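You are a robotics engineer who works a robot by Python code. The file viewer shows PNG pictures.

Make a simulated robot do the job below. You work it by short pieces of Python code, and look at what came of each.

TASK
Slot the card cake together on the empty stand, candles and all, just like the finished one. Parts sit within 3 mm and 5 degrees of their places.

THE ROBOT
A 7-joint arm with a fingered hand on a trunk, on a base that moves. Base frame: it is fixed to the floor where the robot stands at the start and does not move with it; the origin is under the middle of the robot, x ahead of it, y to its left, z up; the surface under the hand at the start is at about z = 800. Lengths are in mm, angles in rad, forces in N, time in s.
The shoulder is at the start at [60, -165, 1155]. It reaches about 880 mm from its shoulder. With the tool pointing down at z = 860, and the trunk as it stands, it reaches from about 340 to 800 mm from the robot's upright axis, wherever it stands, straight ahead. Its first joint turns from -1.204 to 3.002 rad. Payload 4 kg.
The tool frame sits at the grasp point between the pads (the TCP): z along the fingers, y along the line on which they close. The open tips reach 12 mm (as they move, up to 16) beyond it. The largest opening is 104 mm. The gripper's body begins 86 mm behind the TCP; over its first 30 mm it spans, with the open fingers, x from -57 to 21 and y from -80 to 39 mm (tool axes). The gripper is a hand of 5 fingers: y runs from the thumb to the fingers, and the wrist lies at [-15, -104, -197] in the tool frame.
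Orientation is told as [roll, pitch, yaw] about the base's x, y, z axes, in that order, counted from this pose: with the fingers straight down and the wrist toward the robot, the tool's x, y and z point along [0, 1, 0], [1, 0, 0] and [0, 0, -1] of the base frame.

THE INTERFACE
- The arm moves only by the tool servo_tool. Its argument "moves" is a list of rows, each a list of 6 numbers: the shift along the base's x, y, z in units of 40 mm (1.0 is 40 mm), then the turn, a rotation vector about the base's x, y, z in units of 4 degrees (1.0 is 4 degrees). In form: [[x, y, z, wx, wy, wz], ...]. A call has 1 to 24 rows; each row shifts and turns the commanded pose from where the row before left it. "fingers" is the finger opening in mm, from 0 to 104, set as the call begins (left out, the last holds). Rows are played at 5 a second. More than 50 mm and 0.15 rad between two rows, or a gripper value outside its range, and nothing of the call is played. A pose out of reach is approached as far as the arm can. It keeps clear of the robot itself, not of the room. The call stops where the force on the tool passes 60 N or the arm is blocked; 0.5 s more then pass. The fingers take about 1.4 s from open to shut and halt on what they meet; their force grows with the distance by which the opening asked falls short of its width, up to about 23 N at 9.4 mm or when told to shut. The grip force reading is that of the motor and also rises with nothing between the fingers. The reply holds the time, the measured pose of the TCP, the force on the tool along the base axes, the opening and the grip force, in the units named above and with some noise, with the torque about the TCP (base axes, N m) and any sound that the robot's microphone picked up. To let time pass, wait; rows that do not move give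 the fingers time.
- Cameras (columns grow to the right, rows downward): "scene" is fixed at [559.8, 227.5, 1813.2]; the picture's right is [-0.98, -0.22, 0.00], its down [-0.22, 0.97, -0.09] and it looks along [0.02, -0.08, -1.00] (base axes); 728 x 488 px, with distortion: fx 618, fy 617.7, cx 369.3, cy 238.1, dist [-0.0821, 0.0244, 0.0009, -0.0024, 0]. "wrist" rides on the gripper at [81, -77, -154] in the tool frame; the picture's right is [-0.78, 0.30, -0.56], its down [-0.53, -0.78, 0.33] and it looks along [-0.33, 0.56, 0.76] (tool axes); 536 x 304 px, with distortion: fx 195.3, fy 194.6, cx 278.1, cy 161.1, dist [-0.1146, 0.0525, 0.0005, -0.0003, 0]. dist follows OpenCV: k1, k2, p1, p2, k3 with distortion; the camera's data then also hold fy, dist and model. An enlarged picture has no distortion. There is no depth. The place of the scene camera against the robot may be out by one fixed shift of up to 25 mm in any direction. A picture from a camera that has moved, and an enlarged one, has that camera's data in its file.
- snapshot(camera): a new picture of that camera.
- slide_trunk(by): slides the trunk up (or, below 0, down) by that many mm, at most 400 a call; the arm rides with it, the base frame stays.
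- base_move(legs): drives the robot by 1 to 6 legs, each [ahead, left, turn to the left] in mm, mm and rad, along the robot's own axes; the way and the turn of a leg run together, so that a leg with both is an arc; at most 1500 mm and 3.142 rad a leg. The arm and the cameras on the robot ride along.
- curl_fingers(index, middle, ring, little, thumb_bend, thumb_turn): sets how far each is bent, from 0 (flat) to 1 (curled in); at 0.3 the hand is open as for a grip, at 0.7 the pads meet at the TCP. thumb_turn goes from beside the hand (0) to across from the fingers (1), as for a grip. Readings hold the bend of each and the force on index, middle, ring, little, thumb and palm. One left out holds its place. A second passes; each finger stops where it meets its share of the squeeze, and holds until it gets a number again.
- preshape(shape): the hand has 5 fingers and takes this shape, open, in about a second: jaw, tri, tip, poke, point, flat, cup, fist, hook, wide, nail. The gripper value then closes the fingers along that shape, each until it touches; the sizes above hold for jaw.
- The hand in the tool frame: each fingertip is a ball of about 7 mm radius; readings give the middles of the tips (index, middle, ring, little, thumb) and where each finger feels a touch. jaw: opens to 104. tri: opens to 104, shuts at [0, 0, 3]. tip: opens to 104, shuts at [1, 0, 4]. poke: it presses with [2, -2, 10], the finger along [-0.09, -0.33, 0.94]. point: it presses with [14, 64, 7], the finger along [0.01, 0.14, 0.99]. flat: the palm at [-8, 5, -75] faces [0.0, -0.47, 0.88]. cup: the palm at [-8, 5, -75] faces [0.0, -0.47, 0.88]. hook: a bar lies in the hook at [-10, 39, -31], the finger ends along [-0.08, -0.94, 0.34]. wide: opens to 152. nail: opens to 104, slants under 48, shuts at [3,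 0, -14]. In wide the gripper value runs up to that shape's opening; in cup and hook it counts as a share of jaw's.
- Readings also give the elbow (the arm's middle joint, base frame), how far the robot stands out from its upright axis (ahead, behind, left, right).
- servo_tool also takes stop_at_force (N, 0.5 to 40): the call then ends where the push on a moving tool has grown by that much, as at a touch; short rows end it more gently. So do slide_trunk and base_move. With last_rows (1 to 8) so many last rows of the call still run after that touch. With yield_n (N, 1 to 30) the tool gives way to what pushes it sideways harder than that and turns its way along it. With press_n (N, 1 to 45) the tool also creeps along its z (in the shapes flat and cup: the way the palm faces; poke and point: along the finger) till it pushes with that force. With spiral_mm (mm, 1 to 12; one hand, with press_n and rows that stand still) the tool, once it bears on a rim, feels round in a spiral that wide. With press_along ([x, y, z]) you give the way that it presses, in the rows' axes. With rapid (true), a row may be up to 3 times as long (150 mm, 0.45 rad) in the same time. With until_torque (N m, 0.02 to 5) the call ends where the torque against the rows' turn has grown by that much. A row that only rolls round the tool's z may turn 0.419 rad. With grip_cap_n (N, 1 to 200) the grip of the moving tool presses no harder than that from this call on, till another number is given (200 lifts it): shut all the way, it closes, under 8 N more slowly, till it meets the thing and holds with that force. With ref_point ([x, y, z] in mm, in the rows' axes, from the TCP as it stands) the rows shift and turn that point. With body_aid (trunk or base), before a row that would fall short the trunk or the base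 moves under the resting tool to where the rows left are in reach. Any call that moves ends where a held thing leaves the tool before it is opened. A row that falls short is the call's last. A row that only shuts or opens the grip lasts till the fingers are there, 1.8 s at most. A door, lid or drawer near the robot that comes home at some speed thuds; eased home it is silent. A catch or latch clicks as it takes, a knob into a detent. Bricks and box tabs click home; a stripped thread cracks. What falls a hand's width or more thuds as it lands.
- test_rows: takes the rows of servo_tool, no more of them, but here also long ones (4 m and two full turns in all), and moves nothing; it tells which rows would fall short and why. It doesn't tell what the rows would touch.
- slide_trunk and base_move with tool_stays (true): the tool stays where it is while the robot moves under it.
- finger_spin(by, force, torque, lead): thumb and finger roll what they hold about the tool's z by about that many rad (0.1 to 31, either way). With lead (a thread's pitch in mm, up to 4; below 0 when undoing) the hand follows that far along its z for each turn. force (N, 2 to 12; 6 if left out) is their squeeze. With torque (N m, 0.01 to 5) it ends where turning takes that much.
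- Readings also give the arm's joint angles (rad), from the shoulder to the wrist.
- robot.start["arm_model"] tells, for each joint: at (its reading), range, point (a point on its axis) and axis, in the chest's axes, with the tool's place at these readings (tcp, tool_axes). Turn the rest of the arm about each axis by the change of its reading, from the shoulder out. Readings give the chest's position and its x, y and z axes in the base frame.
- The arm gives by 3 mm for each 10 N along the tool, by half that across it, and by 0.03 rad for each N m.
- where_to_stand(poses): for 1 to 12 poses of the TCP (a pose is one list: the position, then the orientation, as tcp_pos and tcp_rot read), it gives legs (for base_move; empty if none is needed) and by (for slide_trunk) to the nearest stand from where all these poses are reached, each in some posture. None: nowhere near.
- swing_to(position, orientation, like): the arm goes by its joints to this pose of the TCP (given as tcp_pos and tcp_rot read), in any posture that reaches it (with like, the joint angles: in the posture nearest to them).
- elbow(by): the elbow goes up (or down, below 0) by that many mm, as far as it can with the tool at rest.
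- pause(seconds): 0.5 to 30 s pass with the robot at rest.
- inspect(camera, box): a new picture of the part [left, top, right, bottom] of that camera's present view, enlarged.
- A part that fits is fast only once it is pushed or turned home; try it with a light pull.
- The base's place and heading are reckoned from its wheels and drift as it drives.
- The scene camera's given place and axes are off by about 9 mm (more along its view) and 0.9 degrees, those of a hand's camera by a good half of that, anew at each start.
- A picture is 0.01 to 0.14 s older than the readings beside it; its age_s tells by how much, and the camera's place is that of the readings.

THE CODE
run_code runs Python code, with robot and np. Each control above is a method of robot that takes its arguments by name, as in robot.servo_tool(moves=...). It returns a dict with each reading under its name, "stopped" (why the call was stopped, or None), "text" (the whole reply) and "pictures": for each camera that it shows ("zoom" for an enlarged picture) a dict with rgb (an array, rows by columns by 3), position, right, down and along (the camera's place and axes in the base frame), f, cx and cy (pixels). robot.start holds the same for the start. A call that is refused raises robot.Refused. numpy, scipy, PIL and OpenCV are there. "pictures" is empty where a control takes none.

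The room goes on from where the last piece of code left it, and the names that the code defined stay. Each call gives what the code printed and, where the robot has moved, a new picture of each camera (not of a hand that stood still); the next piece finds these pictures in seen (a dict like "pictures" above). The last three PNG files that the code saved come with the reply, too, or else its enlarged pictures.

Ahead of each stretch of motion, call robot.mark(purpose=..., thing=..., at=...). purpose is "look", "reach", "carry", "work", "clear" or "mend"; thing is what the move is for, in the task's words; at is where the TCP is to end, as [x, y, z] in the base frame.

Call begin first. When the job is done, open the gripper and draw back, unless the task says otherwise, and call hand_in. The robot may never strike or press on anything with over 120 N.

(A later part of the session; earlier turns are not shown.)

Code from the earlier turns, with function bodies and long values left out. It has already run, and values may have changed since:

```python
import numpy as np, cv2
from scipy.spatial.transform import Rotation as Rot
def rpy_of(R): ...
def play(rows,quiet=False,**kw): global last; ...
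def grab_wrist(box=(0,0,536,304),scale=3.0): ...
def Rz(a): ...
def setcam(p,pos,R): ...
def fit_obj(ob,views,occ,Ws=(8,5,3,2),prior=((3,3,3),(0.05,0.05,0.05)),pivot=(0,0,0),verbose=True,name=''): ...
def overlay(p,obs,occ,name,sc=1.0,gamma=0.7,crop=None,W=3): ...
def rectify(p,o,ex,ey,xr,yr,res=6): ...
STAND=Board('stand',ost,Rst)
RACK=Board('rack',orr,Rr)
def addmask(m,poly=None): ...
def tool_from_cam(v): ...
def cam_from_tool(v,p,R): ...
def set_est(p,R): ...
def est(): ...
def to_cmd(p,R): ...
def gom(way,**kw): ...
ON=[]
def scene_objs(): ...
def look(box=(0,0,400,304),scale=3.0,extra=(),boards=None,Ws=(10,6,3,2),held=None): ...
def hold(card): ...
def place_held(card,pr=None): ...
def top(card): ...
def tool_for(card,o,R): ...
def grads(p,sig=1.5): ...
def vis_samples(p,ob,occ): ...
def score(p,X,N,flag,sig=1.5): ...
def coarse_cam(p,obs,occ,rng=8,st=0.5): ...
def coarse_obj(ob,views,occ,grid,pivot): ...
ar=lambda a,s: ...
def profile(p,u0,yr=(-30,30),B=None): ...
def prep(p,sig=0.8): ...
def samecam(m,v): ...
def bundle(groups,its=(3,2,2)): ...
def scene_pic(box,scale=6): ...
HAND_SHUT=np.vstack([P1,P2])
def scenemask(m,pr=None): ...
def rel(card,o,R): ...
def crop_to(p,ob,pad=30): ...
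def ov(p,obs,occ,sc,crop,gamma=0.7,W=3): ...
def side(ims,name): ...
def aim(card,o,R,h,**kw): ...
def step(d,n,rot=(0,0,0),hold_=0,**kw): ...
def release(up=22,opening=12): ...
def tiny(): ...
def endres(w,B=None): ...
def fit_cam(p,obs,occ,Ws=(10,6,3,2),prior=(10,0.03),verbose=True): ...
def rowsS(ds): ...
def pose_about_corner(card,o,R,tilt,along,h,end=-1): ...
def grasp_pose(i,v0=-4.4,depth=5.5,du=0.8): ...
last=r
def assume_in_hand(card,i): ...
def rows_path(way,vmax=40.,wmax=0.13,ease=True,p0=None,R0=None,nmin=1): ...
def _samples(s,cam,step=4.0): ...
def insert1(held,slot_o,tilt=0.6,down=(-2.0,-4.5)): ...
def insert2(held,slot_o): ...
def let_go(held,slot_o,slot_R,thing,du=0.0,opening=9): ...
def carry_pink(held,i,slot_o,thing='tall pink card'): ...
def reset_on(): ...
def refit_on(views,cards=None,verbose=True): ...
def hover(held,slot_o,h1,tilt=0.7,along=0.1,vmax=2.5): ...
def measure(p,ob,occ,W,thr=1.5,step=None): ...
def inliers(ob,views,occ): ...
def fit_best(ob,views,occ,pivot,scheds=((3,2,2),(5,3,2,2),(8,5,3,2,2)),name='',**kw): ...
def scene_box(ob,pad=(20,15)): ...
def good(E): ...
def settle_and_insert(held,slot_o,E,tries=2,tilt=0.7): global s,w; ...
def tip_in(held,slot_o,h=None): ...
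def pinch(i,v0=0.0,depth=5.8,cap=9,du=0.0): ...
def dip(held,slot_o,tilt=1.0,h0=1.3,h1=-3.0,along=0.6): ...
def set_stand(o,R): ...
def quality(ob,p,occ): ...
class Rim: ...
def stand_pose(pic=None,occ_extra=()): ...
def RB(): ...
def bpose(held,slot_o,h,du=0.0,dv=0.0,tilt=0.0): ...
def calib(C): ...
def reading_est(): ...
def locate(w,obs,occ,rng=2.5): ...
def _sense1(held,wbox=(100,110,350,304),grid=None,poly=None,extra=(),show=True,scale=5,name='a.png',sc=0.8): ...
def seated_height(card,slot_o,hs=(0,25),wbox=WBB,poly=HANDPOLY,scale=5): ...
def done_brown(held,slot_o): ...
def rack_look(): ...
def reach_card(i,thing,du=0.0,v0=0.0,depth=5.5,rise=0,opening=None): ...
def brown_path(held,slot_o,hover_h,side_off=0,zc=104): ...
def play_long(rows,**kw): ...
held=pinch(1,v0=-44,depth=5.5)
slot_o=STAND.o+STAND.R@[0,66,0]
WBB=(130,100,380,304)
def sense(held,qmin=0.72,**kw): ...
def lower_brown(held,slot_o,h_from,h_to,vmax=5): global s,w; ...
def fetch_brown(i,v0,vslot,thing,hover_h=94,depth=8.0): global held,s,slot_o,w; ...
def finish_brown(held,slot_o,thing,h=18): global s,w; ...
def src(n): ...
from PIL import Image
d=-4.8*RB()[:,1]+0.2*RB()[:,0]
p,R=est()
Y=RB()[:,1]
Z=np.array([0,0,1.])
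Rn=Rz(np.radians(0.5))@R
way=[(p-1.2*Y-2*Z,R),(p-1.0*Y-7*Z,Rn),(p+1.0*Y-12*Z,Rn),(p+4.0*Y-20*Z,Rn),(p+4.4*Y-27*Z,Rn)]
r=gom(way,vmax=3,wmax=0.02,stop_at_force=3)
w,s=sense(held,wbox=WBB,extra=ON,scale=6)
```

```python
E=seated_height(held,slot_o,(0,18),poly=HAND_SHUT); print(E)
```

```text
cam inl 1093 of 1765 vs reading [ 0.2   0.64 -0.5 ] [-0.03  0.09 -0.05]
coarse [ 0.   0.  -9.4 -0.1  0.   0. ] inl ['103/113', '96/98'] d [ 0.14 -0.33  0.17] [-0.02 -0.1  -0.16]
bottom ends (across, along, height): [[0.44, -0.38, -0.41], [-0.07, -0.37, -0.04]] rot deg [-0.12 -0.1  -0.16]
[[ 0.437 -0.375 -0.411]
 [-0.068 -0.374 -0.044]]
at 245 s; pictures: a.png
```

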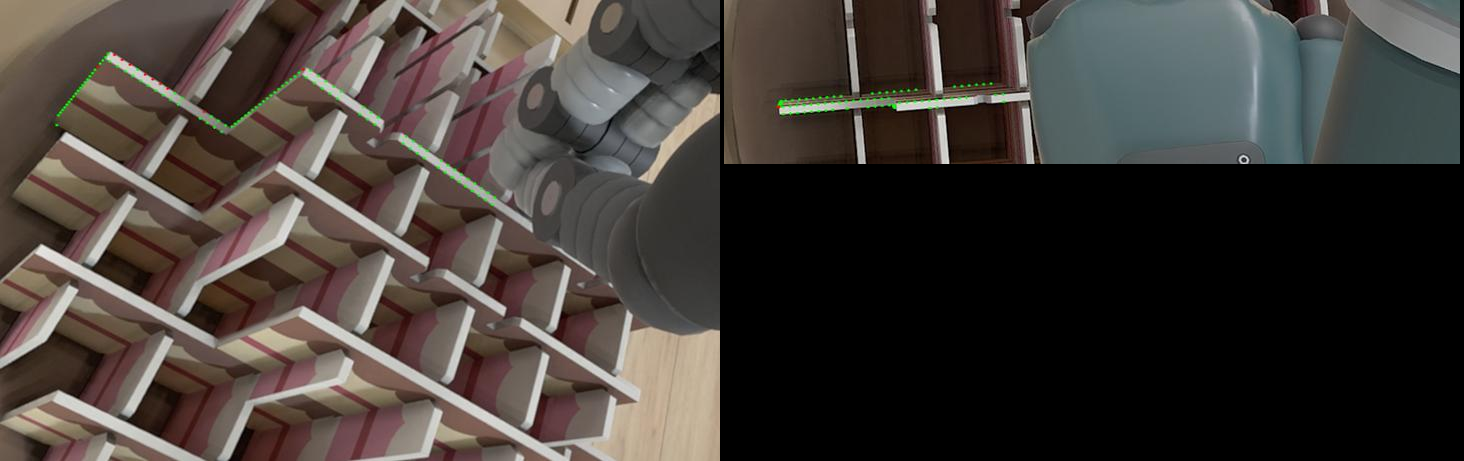

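```python
done_brown(held,slot_o)
v=reach_card(11,'brown card without notches',v0=0,du=1.8,depth=9.5,rise=12,opening=11)
```

```text
t248.8 tcp [736.7, 74.9, 905.3] [-0.004, -0.083, 0.294] lag [ 0.9 -0.2  0.7] [-0.     0.001 -0.003] F [-0.1, 0.0, 0.5] T [0.0, 0.0, 0.0] w 10.6 ff [0.0, 0.0, 0.0, 0.1, 0.1, 0.0] stop None
    ["joints allow a turn about the tool's z of: [2.094, -0.175]"]
stand moved since start [0.65 0.27 0.  ] [ 0.    0.   -0.77] rim n 176
  B [-0.26 -0.23 -0.16] [ 0.11 -0.11 -0.2 ]
cam inl 729 of 820 vs reading [-0.93  0.27 -0.5 ] [-0.01  0.05 -0.03]
target inl ['92/99', '90/90'] d [ 0.36 -0.43 -0.2 ] [ 0.13 -0.15  0.03]
    [  0.16  -0.25 -12.3 ] [0.13 1.67 0.02] tips [[8.9, 12.0, 4.4], [-9.1, 12.2, 4.1], [0.0, -13.8, 2.9]]
t250.2 tcp [736.4, 75.5, 886.3] [-0.004, -0.083, 0.294] lag [ 0.2 -1.2  0.8] [-0.003 -0.003 -0.   ] F [0.0, 0.1, 0.0] T [0.0, 0.0, -0.01] w 10.6 ff [0.1, 0.1, 0.0, 0.0, 0.0, 0.0] stop None
    ["joints allow a turn about the tool's z of: [2.094, -0.175]"]
cam inl 644 of 704 vs reading [-0.43  0.97  0.44] [-0.    0.02 -0.05]
off target [-0.47  0.    1.04]
at 250 s; pictures: scene, wrist, a.png
```

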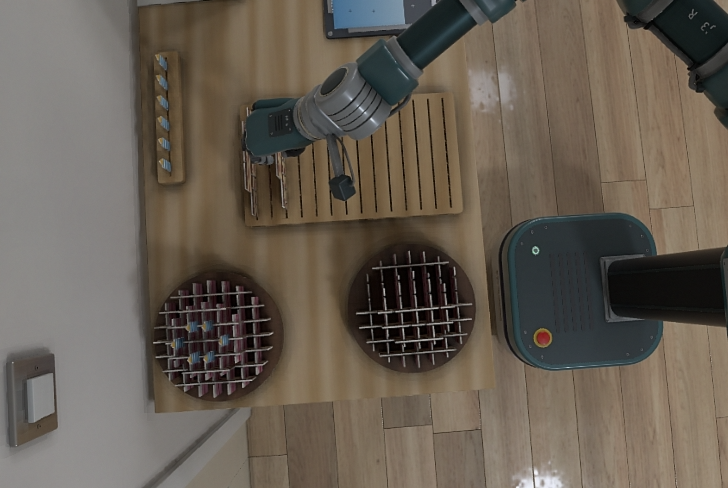

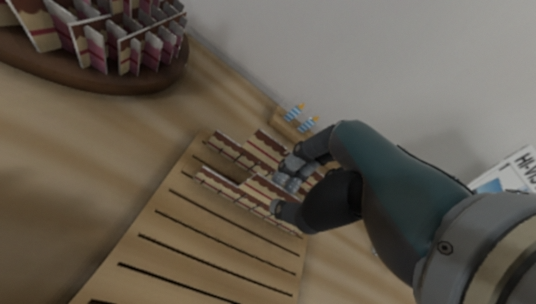

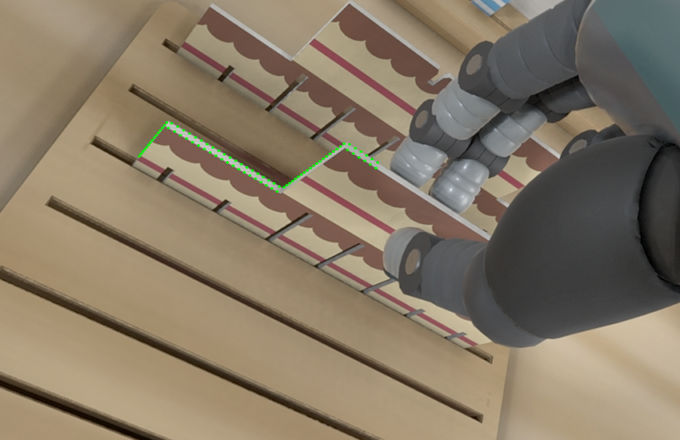

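```python
pinch.__defaults__=(0.0,5.8,7.5,0.0)
E=fetch_brown(11,0,-44,'brown card without notches',depth=10.0); print(held.q,last['fingertips'])
```

```text
t252.0 tcp [735.4, 75.9, 884.0] [-0.004, -0.083, 0.294] lag [ 0.2 -0.5  0. ] [-0.003 -0.003 -0.   ] F [0.0, 0.2, -0.7] T [0.04, -0.02, 0.01] w 0.0 ff [2.8, 4.2, 0.0, 0.0, 7.2, 0.0] stop None
    ['mean force: [0.0, 0.24, 0.03]', 'touch: [[7.7, 1.7, 3.8], [-8.9, 0.6, 3.6], -, -, [0.2, -1.0, 3.6]]', "joints allow a turn about the tool's z of: [2.094, -0.175]"]
[[8.3, 6.1, 4.0], [-9.0, 5.4, 4.0], [-25.5, -7.1, -59.8], [-36.9, -7.0, -65.8], [-0.7, -6.9, 1.8]]
21
t256.7 tcp [495.9, 218.9, 993.2] [-0.012, -0.082, -1.264] lag [-0.9  1.4  0.7] [-0.005  0.007 -0.008] F [0.2, -0.8, 0.0] T [-0.01, 0.03, -0.06] w 0.0 ff [3.5, 4.0, 0.0, 0.0, 7.5, 0.0] stop None
    ['touch: [[9.4, 0.8, 2.9], [-7.9, 0.1, 4.1], -, -, [-0.6, -1.5, 2.9]]', "joints allow a turn about the tool's z of: [3.491, -2.443]"]
[2.087, 0.143, -2.129, 1.639, -1.278, 1.812, -0.34]
cam inl 1219 of 2054 vs reading [ 0.05  0.37 -0.38] [0.03 0.02 0.04]
 coarse [ 0.5  1.   0.   0.3  0.3 -2.7] inl ['156/189', '77/102'] d [-0.12 -0.33  0.68] [0.44 0.16 0.08]
 in hand: tcp in card [-0.33 -0.83 77.69] rot [ 0.8   5.15 -2.78]
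bottom ends (across, along, height): [[0.91, 1.87, 94.28], [-6.98, 2.07, 93.87]] rot deg [ 0.17  0.52 -2.97]
0.8253968253968254 [[8.3, 6.1, 4.0], [-9.3, 5.3, 4.4], [-26.2, -4.4, -66.3], [-37.7, -5.9, -71.2], [-0.7, -6.9, 1.8]]
at 257 s; pictures: scene, wrist, a.png
```

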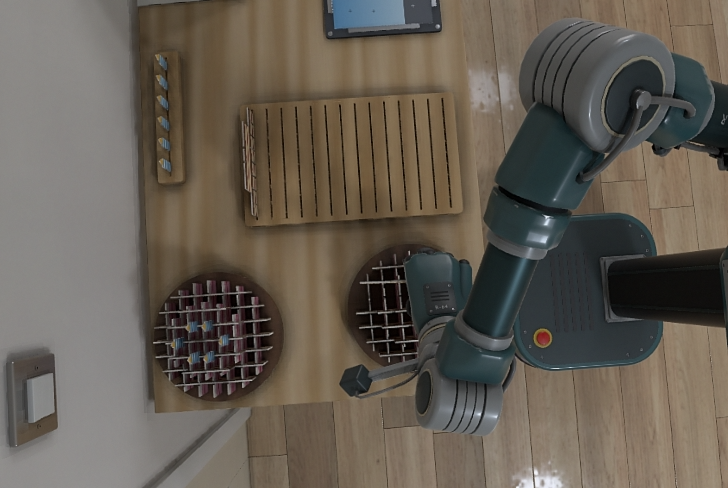

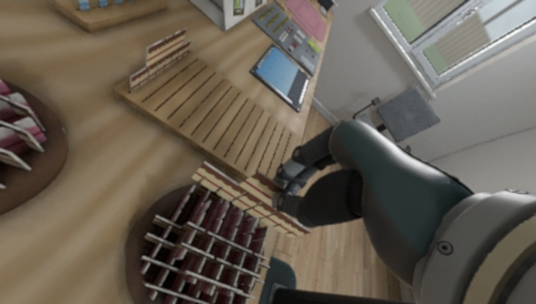

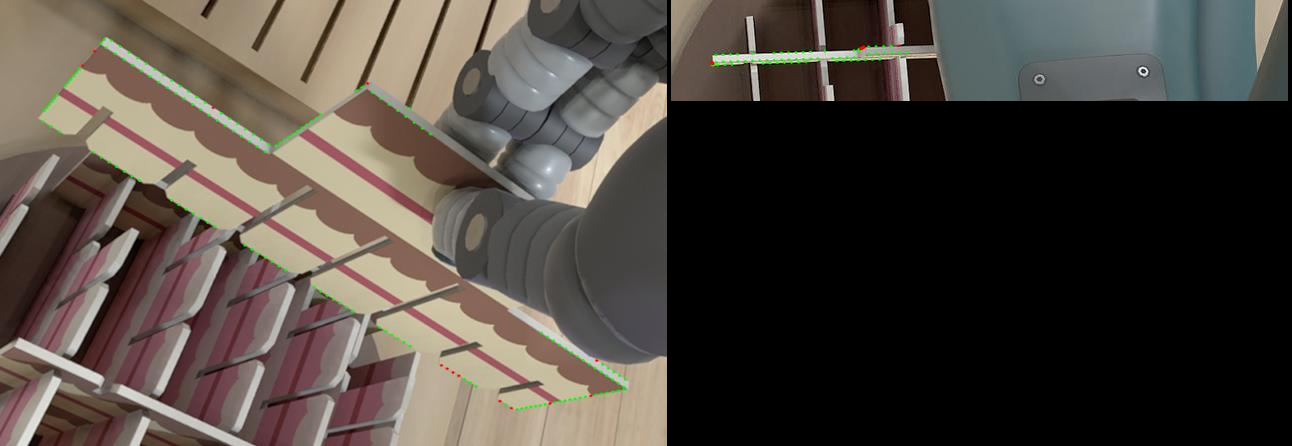

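```python
ok,E=lower_brown(held,slot_o,90,78,vmax=3); print(last['fingertips'])
if ok: ok,E=lower_brown(held,slot_o,72,48.5); print(last['fingertips'])
```

```text
t258.8 tcp [494.9, 214.2, 977.9] [-0.016, -0.089, -1.211] lag [-0.9 -0.6  1.4] [-0.003  0.009 -0.007] F [-0.3, -0.1, 0.3] T [0.0, 0.01, 0.0] w 0.0 ff [2.5, 3.2, 0.0, 0.0, 5.6, 0.1] stop None
    ['touch: [[8.8, 1.6, 4.1], [-7.4, 0.4, 2.9], -, -, [-0.2, -0.3, 2.5]]', "joints allow a turn about the tool's z of: [3.665, -2.443]"]
cam inl 1012 of 1952 vs reading [1.43 0.74 0.12] [-0.05  0.1  -0.06]
 card inl ['135/194', '44/102'] d [-0.55  0.89  0.85] [-1.82 -0.96 -1.92]
 in hand: tcp in card [ 0.3  -1.8  76.81] rot [-1.13  4.25 -4.62]
cam inl 1014 of 1952 vs reading [1.44 0.74 0.12] [-0.05  0.1  -0.06]
 coarse [ 0.   0.8  0.  -2.  -0.8 -2. ] inl ['138/195', '53/98'] d [-0.12 -1.06  0.18] [ 0.7  -0.12  0.36]
 in hand: tcp in card [-0.13 -0.66 77.48] rot [-0.59  4.31 -4.35]
bottom ends (across, along, height): [[4.59, -1.46, 77.6], [0.09, -1.35, 81.39]] rot deg [-1.43 -0.84 -1.68]
CHECK 0.71
[[8.8, 6.0, 4.0], [-9.1, 4.0, 4.2], [-26.2, -4.4, -66.3], [-37.7, -5.9, -71.2], [0.2, -5.6, 3.3]]
at 259 s; pictures: scene, wrist, a.png
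```

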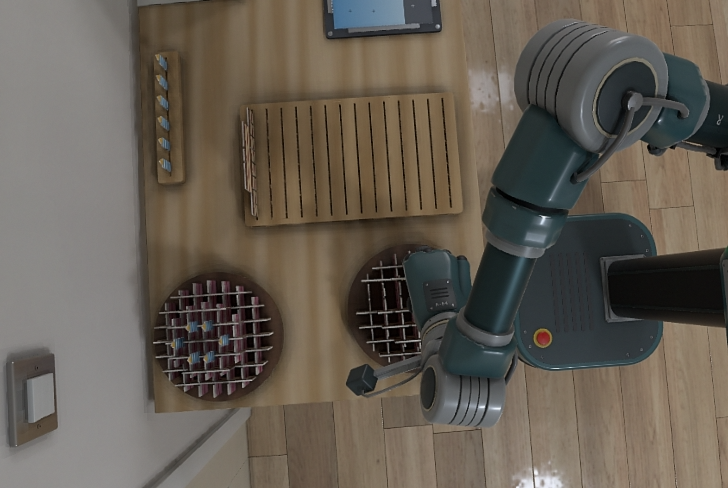

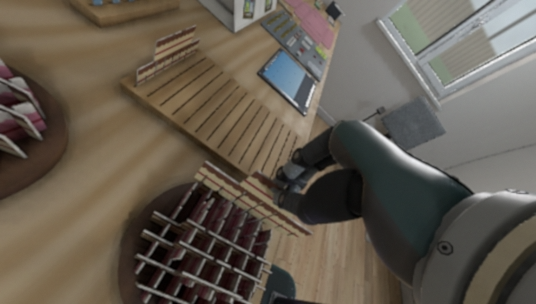

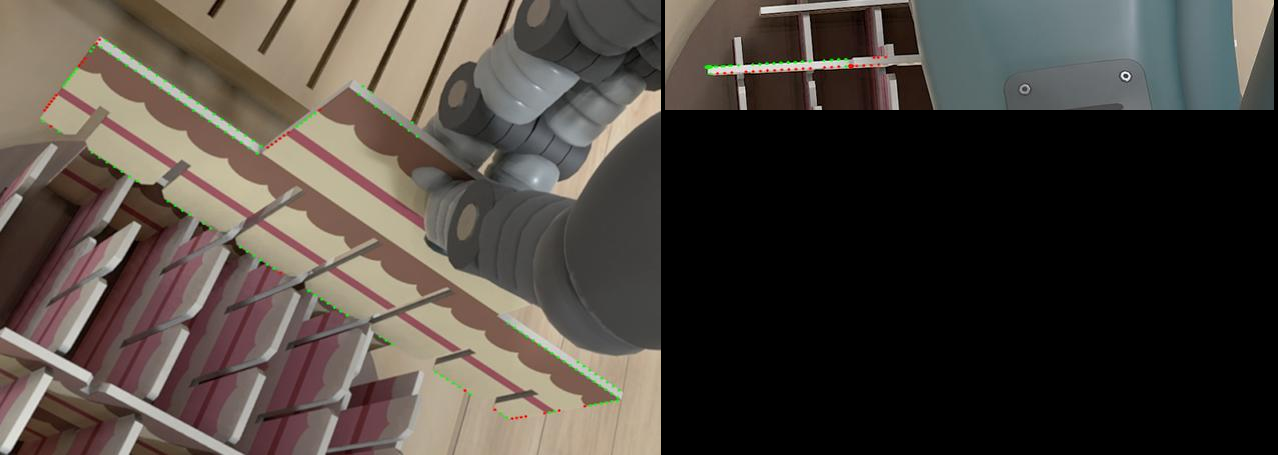

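```python
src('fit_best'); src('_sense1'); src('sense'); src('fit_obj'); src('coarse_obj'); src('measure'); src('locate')
overlay(w,[held],scene_objs(),'a.png',1.0)
```

```text
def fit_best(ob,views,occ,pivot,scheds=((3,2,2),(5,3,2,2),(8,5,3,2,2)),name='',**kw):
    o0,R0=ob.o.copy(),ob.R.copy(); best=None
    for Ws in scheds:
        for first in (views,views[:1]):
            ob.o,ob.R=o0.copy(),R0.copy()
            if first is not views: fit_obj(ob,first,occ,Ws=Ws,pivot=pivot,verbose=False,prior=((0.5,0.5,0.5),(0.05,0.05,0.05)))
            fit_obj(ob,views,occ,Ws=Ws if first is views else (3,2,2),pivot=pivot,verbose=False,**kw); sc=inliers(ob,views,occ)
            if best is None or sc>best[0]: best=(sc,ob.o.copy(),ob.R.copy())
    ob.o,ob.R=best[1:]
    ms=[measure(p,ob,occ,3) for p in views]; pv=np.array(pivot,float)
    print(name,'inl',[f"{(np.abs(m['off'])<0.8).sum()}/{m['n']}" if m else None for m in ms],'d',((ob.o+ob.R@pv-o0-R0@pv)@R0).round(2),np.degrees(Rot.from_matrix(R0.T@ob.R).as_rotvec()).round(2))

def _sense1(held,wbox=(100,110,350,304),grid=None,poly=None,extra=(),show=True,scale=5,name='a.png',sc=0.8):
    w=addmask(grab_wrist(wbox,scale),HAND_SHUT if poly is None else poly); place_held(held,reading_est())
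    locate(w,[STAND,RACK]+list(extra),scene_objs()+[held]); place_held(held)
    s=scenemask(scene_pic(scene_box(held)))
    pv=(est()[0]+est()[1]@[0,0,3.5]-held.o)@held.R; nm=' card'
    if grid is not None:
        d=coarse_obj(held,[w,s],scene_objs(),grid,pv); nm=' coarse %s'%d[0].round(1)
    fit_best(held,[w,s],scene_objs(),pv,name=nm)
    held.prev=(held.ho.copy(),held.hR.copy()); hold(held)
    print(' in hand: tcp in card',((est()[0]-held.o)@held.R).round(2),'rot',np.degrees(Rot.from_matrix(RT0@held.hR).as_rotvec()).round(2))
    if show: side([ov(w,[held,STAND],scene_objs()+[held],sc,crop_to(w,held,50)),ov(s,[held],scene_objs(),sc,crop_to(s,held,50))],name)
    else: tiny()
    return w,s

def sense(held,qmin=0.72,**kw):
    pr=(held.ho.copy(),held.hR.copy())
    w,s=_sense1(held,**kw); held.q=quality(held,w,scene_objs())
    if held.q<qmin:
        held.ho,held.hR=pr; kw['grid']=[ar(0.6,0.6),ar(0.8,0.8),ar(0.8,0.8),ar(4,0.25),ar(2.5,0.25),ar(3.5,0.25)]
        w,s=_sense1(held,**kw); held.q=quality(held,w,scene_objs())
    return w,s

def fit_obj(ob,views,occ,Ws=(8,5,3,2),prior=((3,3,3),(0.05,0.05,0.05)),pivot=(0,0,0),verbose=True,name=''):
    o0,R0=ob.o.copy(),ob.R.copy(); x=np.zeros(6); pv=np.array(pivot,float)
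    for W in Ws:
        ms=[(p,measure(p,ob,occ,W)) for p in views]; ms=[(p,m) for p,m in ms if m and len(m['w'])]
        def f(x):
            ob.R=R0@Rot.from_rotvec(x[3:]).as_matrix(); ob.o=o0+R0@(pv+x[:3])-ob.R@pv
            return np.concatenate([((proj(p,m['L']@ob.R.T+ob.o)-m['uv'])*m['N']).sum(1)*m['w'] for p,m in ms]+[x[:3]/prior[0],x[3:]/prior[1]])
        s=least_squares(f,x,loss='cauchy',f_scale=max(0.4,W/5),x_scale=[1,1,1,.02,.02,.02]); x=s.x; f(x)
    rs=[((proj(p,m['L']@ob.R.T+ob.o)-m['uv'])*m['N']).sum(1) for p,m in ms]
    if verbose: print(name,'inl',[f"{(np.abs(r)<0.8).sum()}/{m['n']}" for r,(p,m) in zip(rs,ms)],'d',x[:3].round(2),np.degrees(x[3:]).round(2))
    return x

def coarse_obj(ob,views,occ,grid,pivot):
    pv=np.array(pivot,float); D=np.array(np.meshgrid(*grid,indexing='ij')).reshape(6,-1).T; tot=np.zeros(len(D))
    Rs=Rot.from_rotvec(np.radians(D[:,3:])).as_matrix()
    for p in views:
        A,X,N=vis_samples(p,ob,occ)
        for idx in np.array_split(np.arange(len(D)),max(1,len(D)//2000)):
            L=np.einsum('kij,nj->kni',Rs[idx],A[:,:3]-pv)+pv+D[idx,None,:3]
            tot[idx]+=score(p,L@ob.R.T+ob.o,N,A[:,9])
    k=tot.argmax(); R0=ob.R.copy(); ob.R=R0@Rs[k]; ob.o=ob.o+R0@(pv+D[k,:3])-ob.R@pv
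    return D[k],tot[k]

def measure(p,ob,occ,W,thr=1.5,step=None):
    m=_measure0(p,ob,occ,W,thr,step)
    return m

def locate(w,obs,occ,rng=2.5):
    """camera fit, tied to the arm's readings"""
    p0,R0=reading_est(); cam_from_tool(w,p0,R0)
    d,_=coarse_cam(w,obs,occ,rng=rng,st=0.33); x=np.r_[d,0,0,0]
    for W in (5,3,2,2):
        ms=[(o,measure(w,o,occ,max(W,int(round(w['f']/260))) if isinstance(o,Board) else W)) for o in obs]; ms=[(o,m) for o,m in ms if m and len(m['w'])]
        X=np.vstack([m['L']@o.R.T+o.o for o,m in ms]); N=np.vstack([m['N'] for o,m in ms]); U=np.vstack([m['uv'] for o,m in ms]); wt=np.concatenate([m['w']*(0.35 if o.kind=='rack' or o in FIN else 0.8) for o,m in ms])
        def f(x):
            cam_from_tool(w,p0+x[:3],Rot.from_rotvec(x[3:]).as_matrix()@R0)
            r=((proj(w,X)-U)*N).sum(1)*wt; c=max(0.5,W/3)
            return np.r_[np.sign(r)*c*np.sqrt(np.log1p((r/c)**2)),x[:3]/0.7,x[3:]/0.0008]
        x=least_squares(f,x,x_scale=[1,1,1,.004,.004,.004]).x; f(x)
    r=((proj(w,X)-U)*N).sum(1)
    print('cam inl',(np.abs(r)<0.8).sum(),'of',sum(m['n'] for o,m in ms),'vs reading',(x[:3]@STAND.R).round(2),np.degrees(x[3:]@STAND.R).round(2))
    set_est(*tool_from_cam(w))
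at 259 s; pictures: a.png
```

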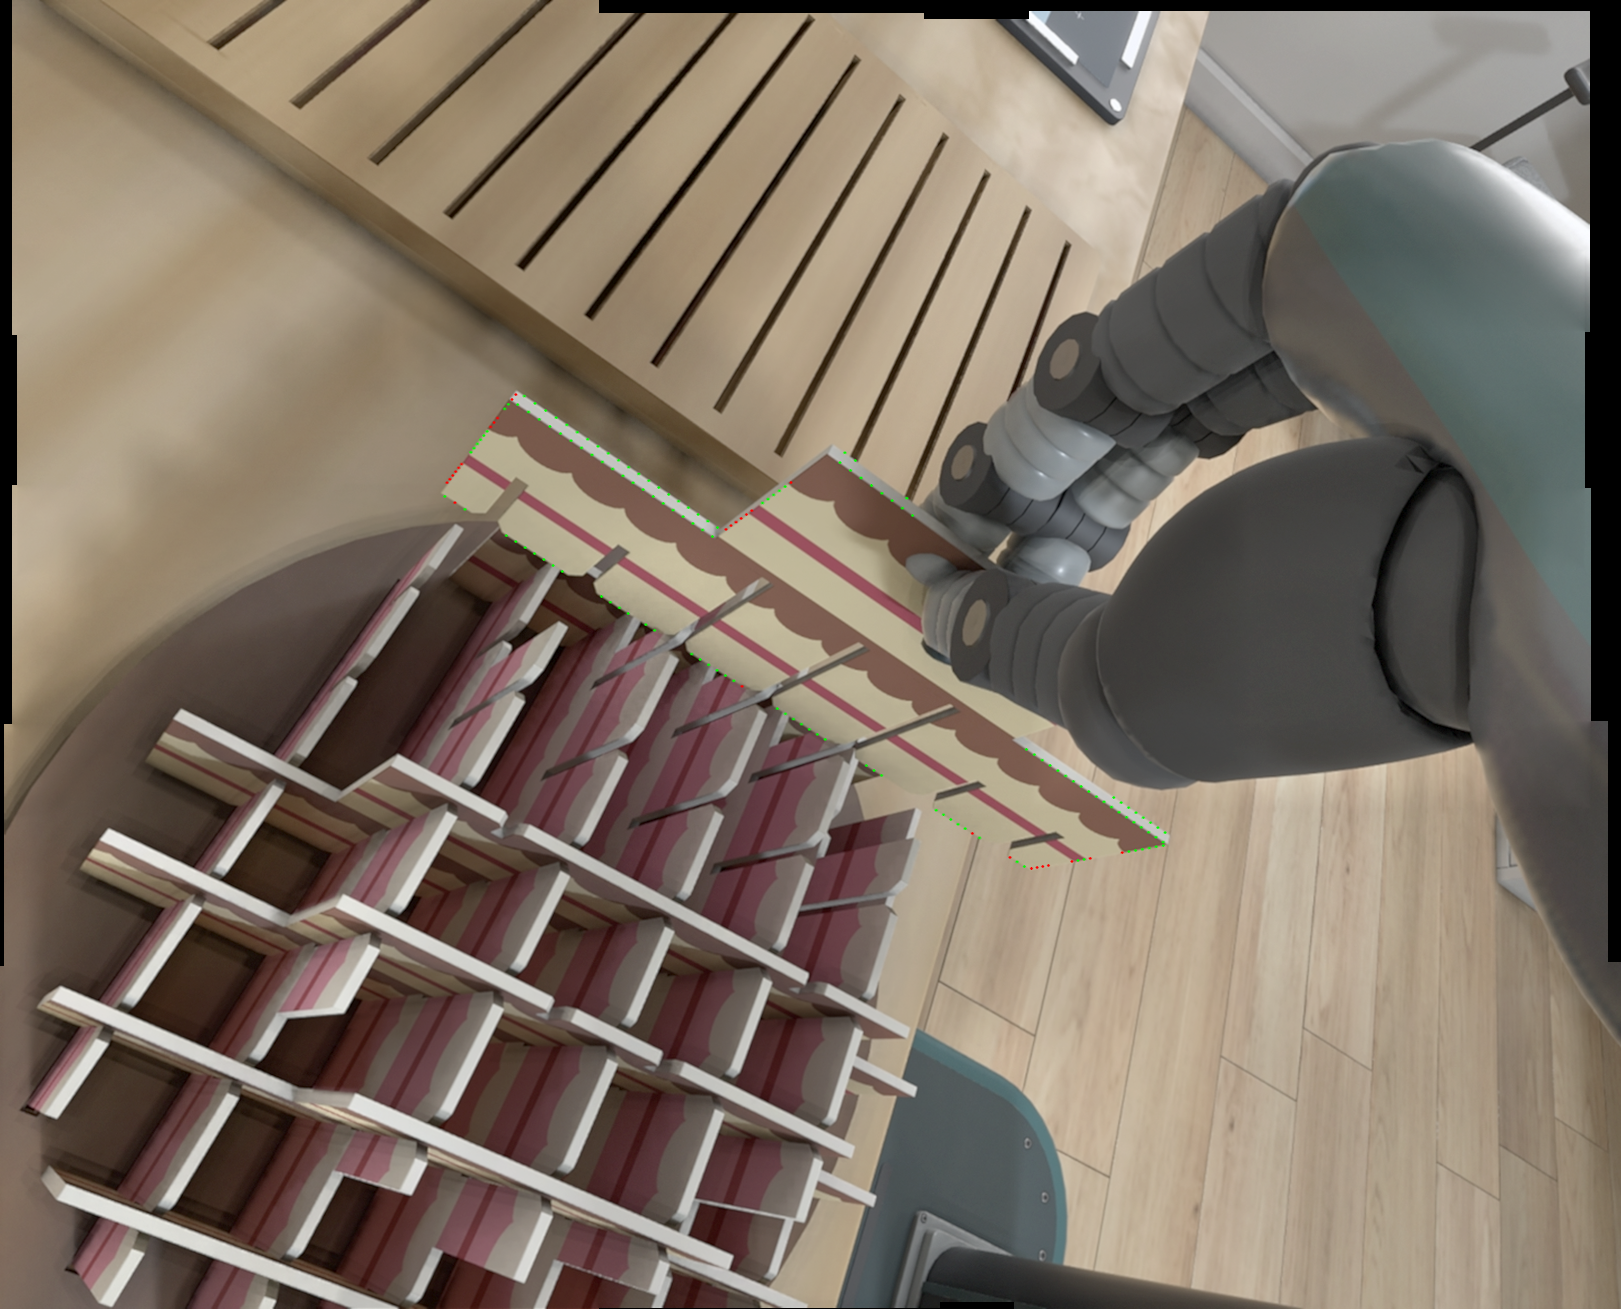

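```python
def multi(held,views,slot_o,n=24,seed=0,spread=(1.5,0.8,0.8,1.0,1.2,1.2)):
    rng=np.random.default_rng(seed); o0,R0=held.o.copy(),held.R.copy(); pv=(est()[0]+est()[1]@[0,0,3.5]-held.o)@held.R; out=[]
    occ=scene_objs()
    for k in range(n):
        x=rng.normal(size=6)*spread*(k>0)
        held.R=R0@Rot.from_rotvec(np.radians(x[3:])).as_matrix(); held.o=o0+R0@(pv+x[:3])-held.R@pv
        fit_obj(held,views,occ,Ws=(6,4,3,2),pivot=pv,verbose=False)
        ms=[measure(p,held,occ,3) for p in views]
        out.append((sum((np.abs(m['off'])<0.8).sum() for m in ms),[f"{(np.abs(m['off'])<0.8).sum()}/{m['n']}" for m in ms],held.o.copy(),held.R.copy()))
    out.sort(key=lambda t:-t[0])
    for t in out[:5]:
        held.o,held.R=t[2:]; print(t[1],end=' '); rel(held,slot_o,RB())
    held.o,held.R=out[0][2:]; hold(held)
    return out
out=multi(held,[w,s],slot_o)
side([ov(w,[held],scene_objs()+[held],1.0,crop_to(w,held,50)),ov(s,[held],scene_objs(),1.0,crop_to(s,held,50))],'a.png')
```

```text
['139/195', '62/99'] bottom ends (across, along, height): [[4.68, -1.75, 77.65], [-0.93, -1.54, 83.38]] rot deg [-2.17 -1.   -2.09]
['134/195', '51/100'] bottom ends (across, along, height): [[4.64, -1.66, 77.61], [-0.5, -1.49, 82.52]] rot deg [-1.86 -0.92 -1.92]
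['132/194', '52/99'] bottom ends (across, along, height): [[4.65, -1.66, 77.6], [-0.58, -1.49, 82.68]] rot deg [-1.93 -0.93 -1.95]
['139/195', '45/80'] bottom ends (across, along, height): [[4.68, -1.77, 77.67], [-1.08, -1.54, 83.67]] rot deg [-2.28 -1.02 -2.14]
['164/194', '20/105'] bottom ends (across, along, height): [[5.63, -1.85, 75.59], [-0.17, -1.62, 81.62]] rot deg [-2.28 -0.66 -2.16]
at 259 s; pictures: a.png
```

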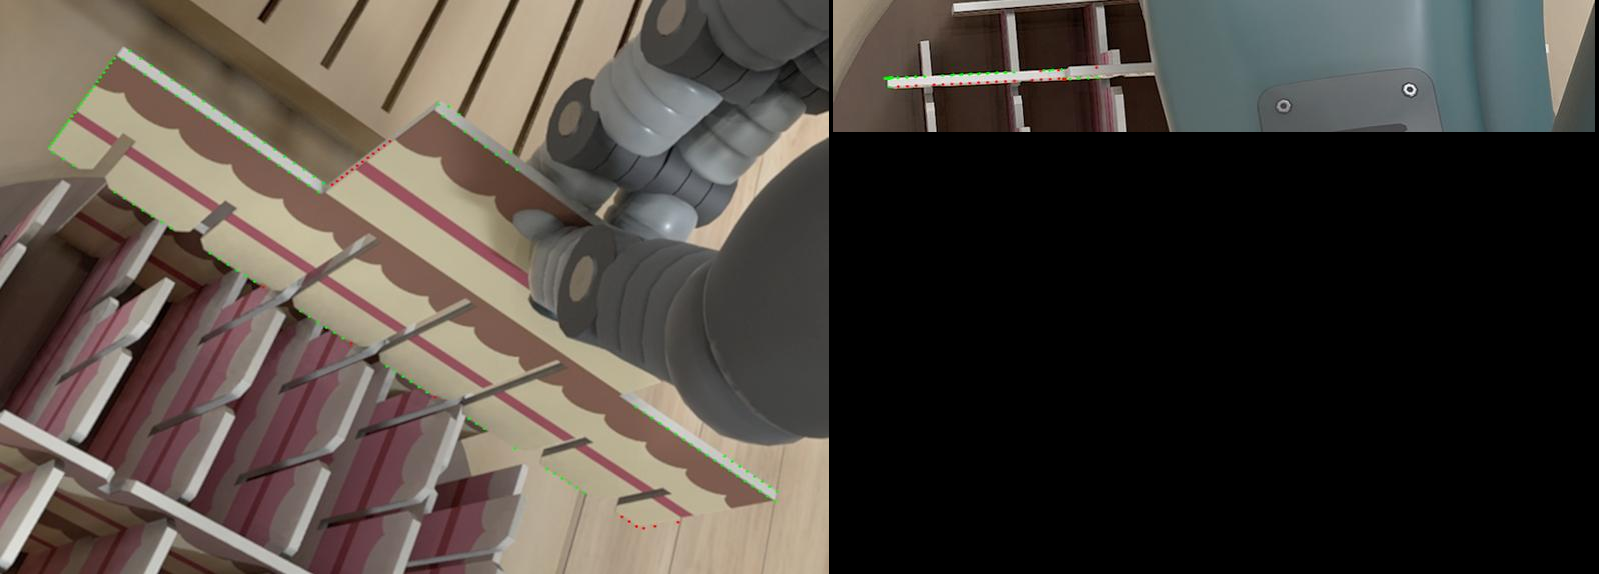

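```python
import cv2
s2=scenemask(scene_pic([335,230,490,385]))
def rect_uv(p,h,ur,vr,res=10,lines=()):
    im=rectify(p,STAND.o+[0,0,h],STAND.R[:,0],STAND.R[:,1],ur,vr,res); im=np.ascontiguousarray((255*(im/255.)**0.7).astype(np.uint8))
    for vv in lines:
        y=(vr[1]-vv)*res
        for x in range(0,im.shape[1],16): cv2.circle(im,(x,int(round(y))),1,(0,255,0),-1)
    return im
a=rect_uv(s2,45+78,(0,95),(-75,-15),10,(-45,-43)); b=rect_uv(s2,45,(0,95),(-75,-15),10,(-45,-43,-67,-65,-21,-23))
Image.fromarray(np.vstack([a,b])).save('a.png')
```

```text
at 259 s; pictures: a.png
```

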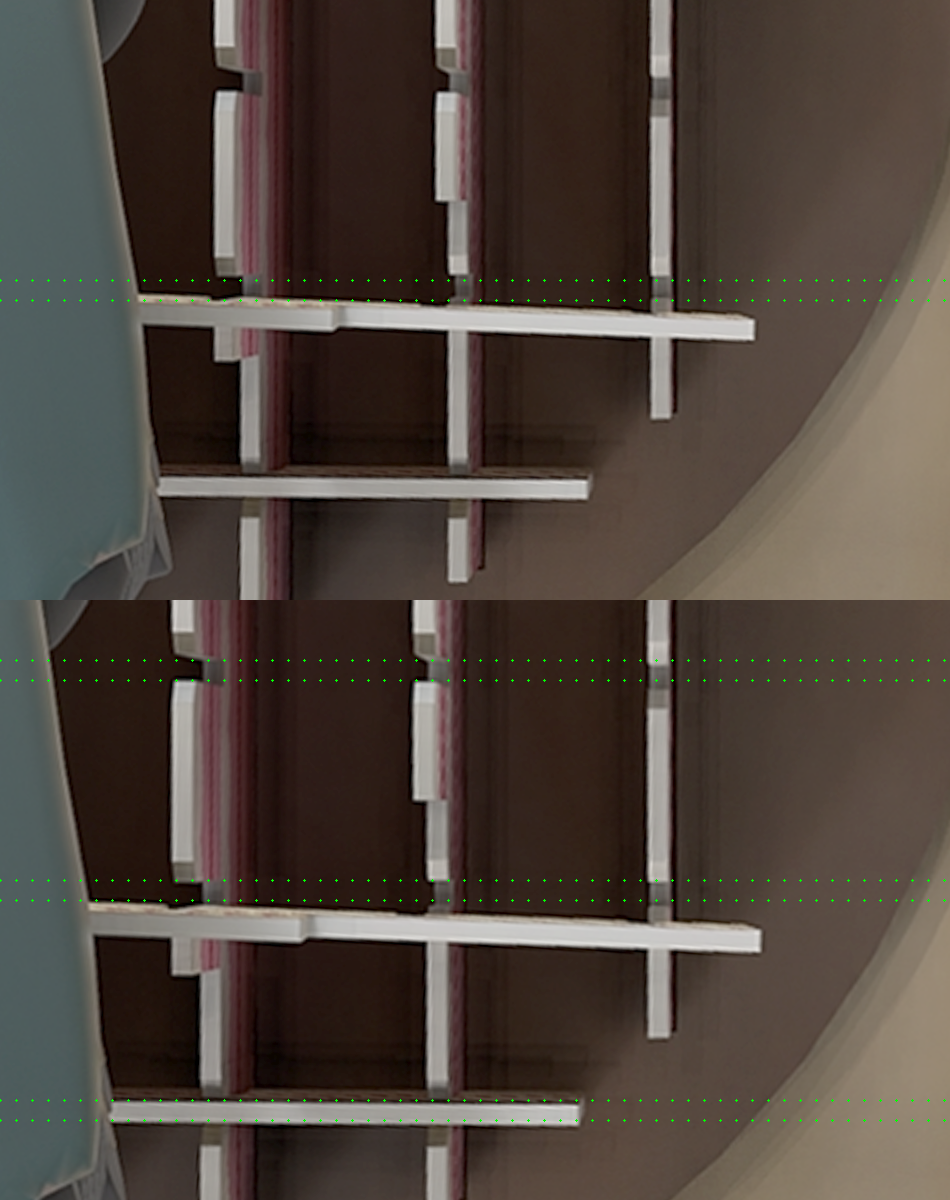

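```python
ok,E=lower_brown(held,slot_o,80,70,vmax=3); print(last['fingertips'])
```

```text
t261.0 tcp [493.3, 215.2, 967.9] [0.026, -0.076, -1.18] lag [-1.2  0.3  1.9] [-0.004  0.005 -0.009] F [-0.2, -0.4, -0.4] T [0.0, -0.01, 0.02] w 0.0 ff [2.6, 2.7, 0.1, 0.0, 5.3, 0.0] stop None
    ['touch: [[8.0, 2.1, 2.9], [-8.1, -0.4, 3.5], -, -, [0.7, -0.3, 2.1]]', "joints allow a turn about the tool's z of: [3.491, -2.269]"]
cam inl 962 of 1870 vs reading [ 0.42 -0.85 -0.1 ] [ 0.03 -0.09  0.06]
 card inl ['73/186', '21/102'] d [-0.78  1.24  2.83] [-0.27 -0.95 -0.41]
 in hand: tcp in card [ 1.34 -2.61 73.6 ] rot [-1.68  3.24 -5.12]
cam inl 957 of 1870 vs reading [ 0.43 -0.85 -0.11] [ 0.03 -0.09  0.06]
 coarse [-0.6  0.8 -0.8  0.2 -0.8  1.8] inl ['141/206', '14/102'] d [-1.69  0.13 -4.67] [-0.15 -4.24 -1.97]
 in hand: tcp in card [ 3.54 -2.23 81.73] rot [-1.39 -0.81 -4.91]
bottom ends (across, along, height): [[5.11, 0.67, 65.76], [4.49, 0.68, 64.3]] rot deg [ 0.54 -4.99 -0.26]
CHECK 0.68
[[7.9, 3.5, 4.0], [-8.0, 3.5, 2.9], [-26.2, -4.4, -66.3], [-36.3, -5.0, -70.7], [0.0, -3.2, 2.3]]
at 261 s; pictures: scene, wrist, a.png
```

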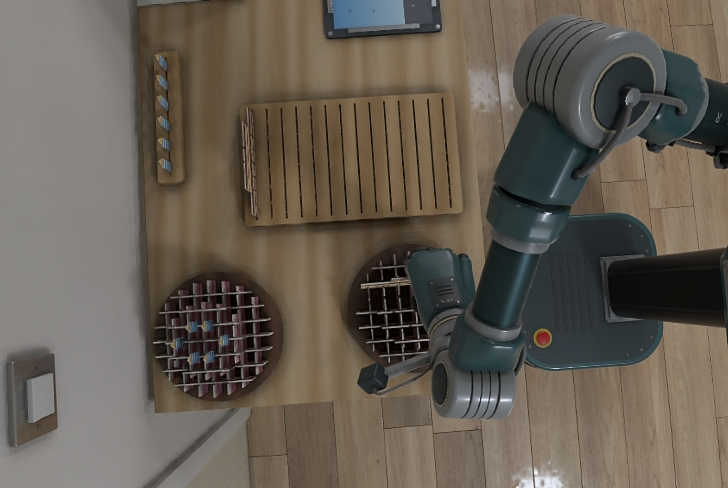

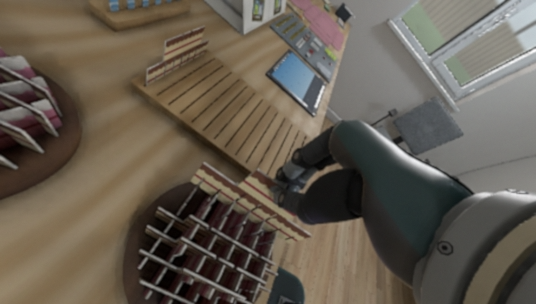

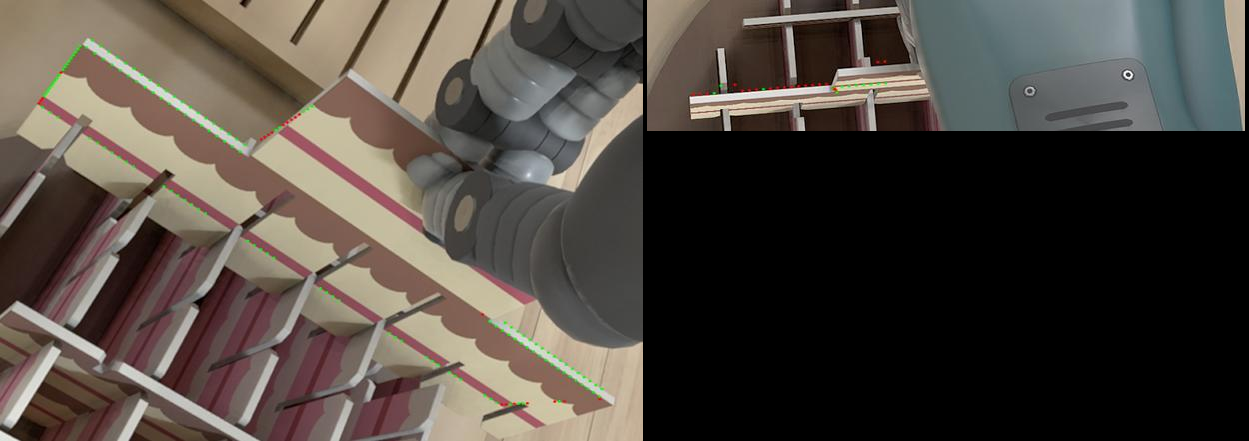

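```python
held.ho,held.hR=None,None
held.o,held.R=slot_o+[0,0,70],RB(); hold(held)
pv=(est()[0]+est()[1]@[0,0,3.5]-held.o)@held.R
s=scenemask(scene_pic([335,230,490,385]))
d=coarse_obj(held,[w,s],scene_objs(),[ar(1.6,0.8),ar(1.6,0.8),ar(2.4,0.8),ar(3,0.5),np.arange(-2,14,0.5),ar(4,0.5)],pv); print(d)
out=multi(held,[w,s],slot_o,n=16,spread=(0.8,0.6,0.6,0.6,0.8,0.8))
print(((est()[0]-held.o)@held.R).round(2))
side([ov(w,[held],scene_objs()+[held],1.0,crop_to(w,held,50)),ov(s,[held],scene_objs(),1.0,crop_to(s,held,50))],'a.png')
```

```text
(array([ 1.6,  0. , -1.6,  0.5,  6. ,  0. ]), np.float64(265.4734014183023))
['175/202', '94/103'] bottom ends (across, along, height): [[-5.82, 0.65, 70.28], [-6.25, 0.66, 68.57]] rot deg [ 0.65  5.79 -0.13]
['175/202', '94/103'] bottom ends (across, along, height): [[-5.82, 0.65, 70.28], [-6.25, 0.66, 68.57]] rot deg [ 0.65  5.79 -0.13]
['175/202', '94/103'] bottom ends (across, along, height): [[-5.82, 0.65, 70.28], [-6.25, 0.66, 68.57]] rot deg [ 0.65  5.79 -0.13]
['175/202', '94/103'] bottom ends (across, along, height): [[-5.82, 0.65, 70.28], [-6.25, 0.66, 68.57]] rot deg [ 0.65  5.79 -0.13]
['175/202', '94/103'] bottom ends (across, along, height): [[-5.82, 0.65, 70.28], [-6.25, 0.66, 68.57]] rot deg [ 0.65  5.79 -0.13]
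[-0.58 -2.1  77.67]
at 261 s; pictures: a.png
```

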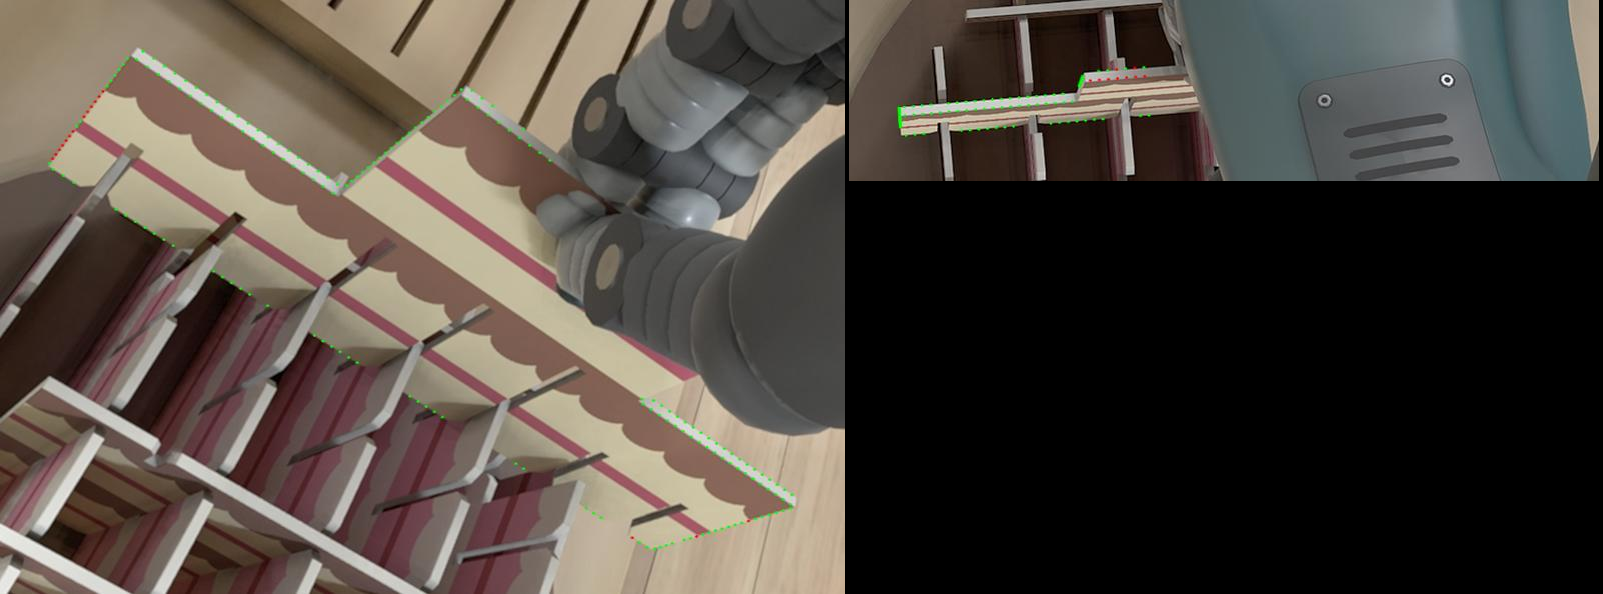

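```python
way=[bpose(held,slot_o,67),bpose(held,slot_o,50)]
rows=rows_path([to_cmd(*x) for x in way],4,0.025); print(len(rows),rpy_of(way[0][1]),robot.test_rows(moves=rows)['text'][:200])
r=play(rows,stop_at_force=2.5); print(r['fingertips'])
if r['stopped']: set_est(*reading_est())
def sense2(held,slot_o,lean=6,wbox=WBB):
    global w,s
    w=addmask(grab_wrist(wbox,6),HAND_SHUT); place_held(held,reading_est())
    locate(w,[STAND,RACK]+ON,scene_objs()+[held]); place_held(held)
    s=scenemask(scene_pic([335,230,490,385])); pv=(est()[0]+est()[1]@[0,0,3.5]-held.o)@held.R
    d=coarse_obj(held,[w,s],scene_objs(),[ar(0.8,0.8),ar(0.8,0.8),ar(2.4,0.8),ar(3.5,0.5),ar(lean,0.5),ar(3,0.5)],pv); print(d[0].round(1))
    out=multi(held,[w,s],slot_o,n=6,spread=(0.6,0.5,0.5,0.5,0.6,0.6)); held.q=quality(held,w,scene_objs())
    print('tcp in card',((est()[0]-held.o)@held.R).round(2),'q',round(held.q,2))
    side([ov(w,[held],scene_objs()+[held],0.9,crop_to(w,held,50)),ov(s,[held],scene_objs(),0.9,crop_to(s,held,50))],'a.png')
    return rel(held,slot_o,RB())
E=sense2(held,slot_o)
```

```text
10 [ 0.007 -0.174 -1.178] every row is in reach
fingertips at the last pose, as now bent (base frame): [[503.0, 215.0, 945.0], [487.0, 210.0, 945.0], [464.0, 221.0, 1012.0], [453.0, 218.0, 1016.0], [492.0, 219.0, 945.0]]
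t263.3 tcp [492.8, 215.4, 948.8] [0.005, -0.172, -1.169] lag [-1.4 -1.3  1.9] [-0.001  0.008 -0.003] F [1.2, 0.0, 0.4] T [-0.02, 0.0, 0.0] w 0.0 ff [2.5, 2.8, 0.0, 0.0, 5.4, 0.0] stop None
    ['touch: [[7.9, 2.4, 2.9], [-8.1, -0.2, 3.1], -, -, [0.9, -1.7, 1.6]]', "joints allow a turn about the tool's z of: [3.491, -2.443]"]
[[7.9, 3.5, 4.0], [-8.0, 3.5, 2.9], [-26.2, -4.4, -66.3], [-36.3, -5.0, -70.7], [0.0, -3.2, 2.3]]
cam inl 1051 of 1680 vs reading [ 0.87  0.83 -0.16] [ 0.06 -0.01 -0.04]
[0.  0.  0.  0.  0.5 0.5]
['147/187', '108/108'] bottom ends (across, along, height): [[-2.59, -0.36, 50.07], [0.24, -0.34, 49.64]] rot deg [0.16 0.74 1.07]
['147/187', '108/108'] bottom ends (across, along, height): [[-2.59, -0.36, 50.07], [0.24, -0.34, 49.64]] rot deg [0.16 0.74 1.07]
['147/187', '108/108'] bottom ends (across, along, height): [[-2.59, -0.36, 50.07], [0.24, -0.34, 49.64]] rot deg [0.16 0.74 1.07]
['147/187', '108/108'] bottom ends (across, along, height): [[-2.59, -0.36, 50.07], [0.24, -0.34, 49.64]] rot deg [0.16 0.74 1.07]
['147/187', '108/108'] bottom ends (across, along, height): [[-2.59, -0.36, 50.07], [0.24, -0.34, 49.64]] rot deg [0.16 0.74 1.07]
tcp in card [-0.69 -1.77 77.73] q 0.79
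bottom ends (across, along, height): [[-2.59, -0.36, 50.07], [0.24, -0.34, 49.64]] rot deg [0.16 0.74 1.07]
at 263 s; pictures: scene, wrist, a.png
```

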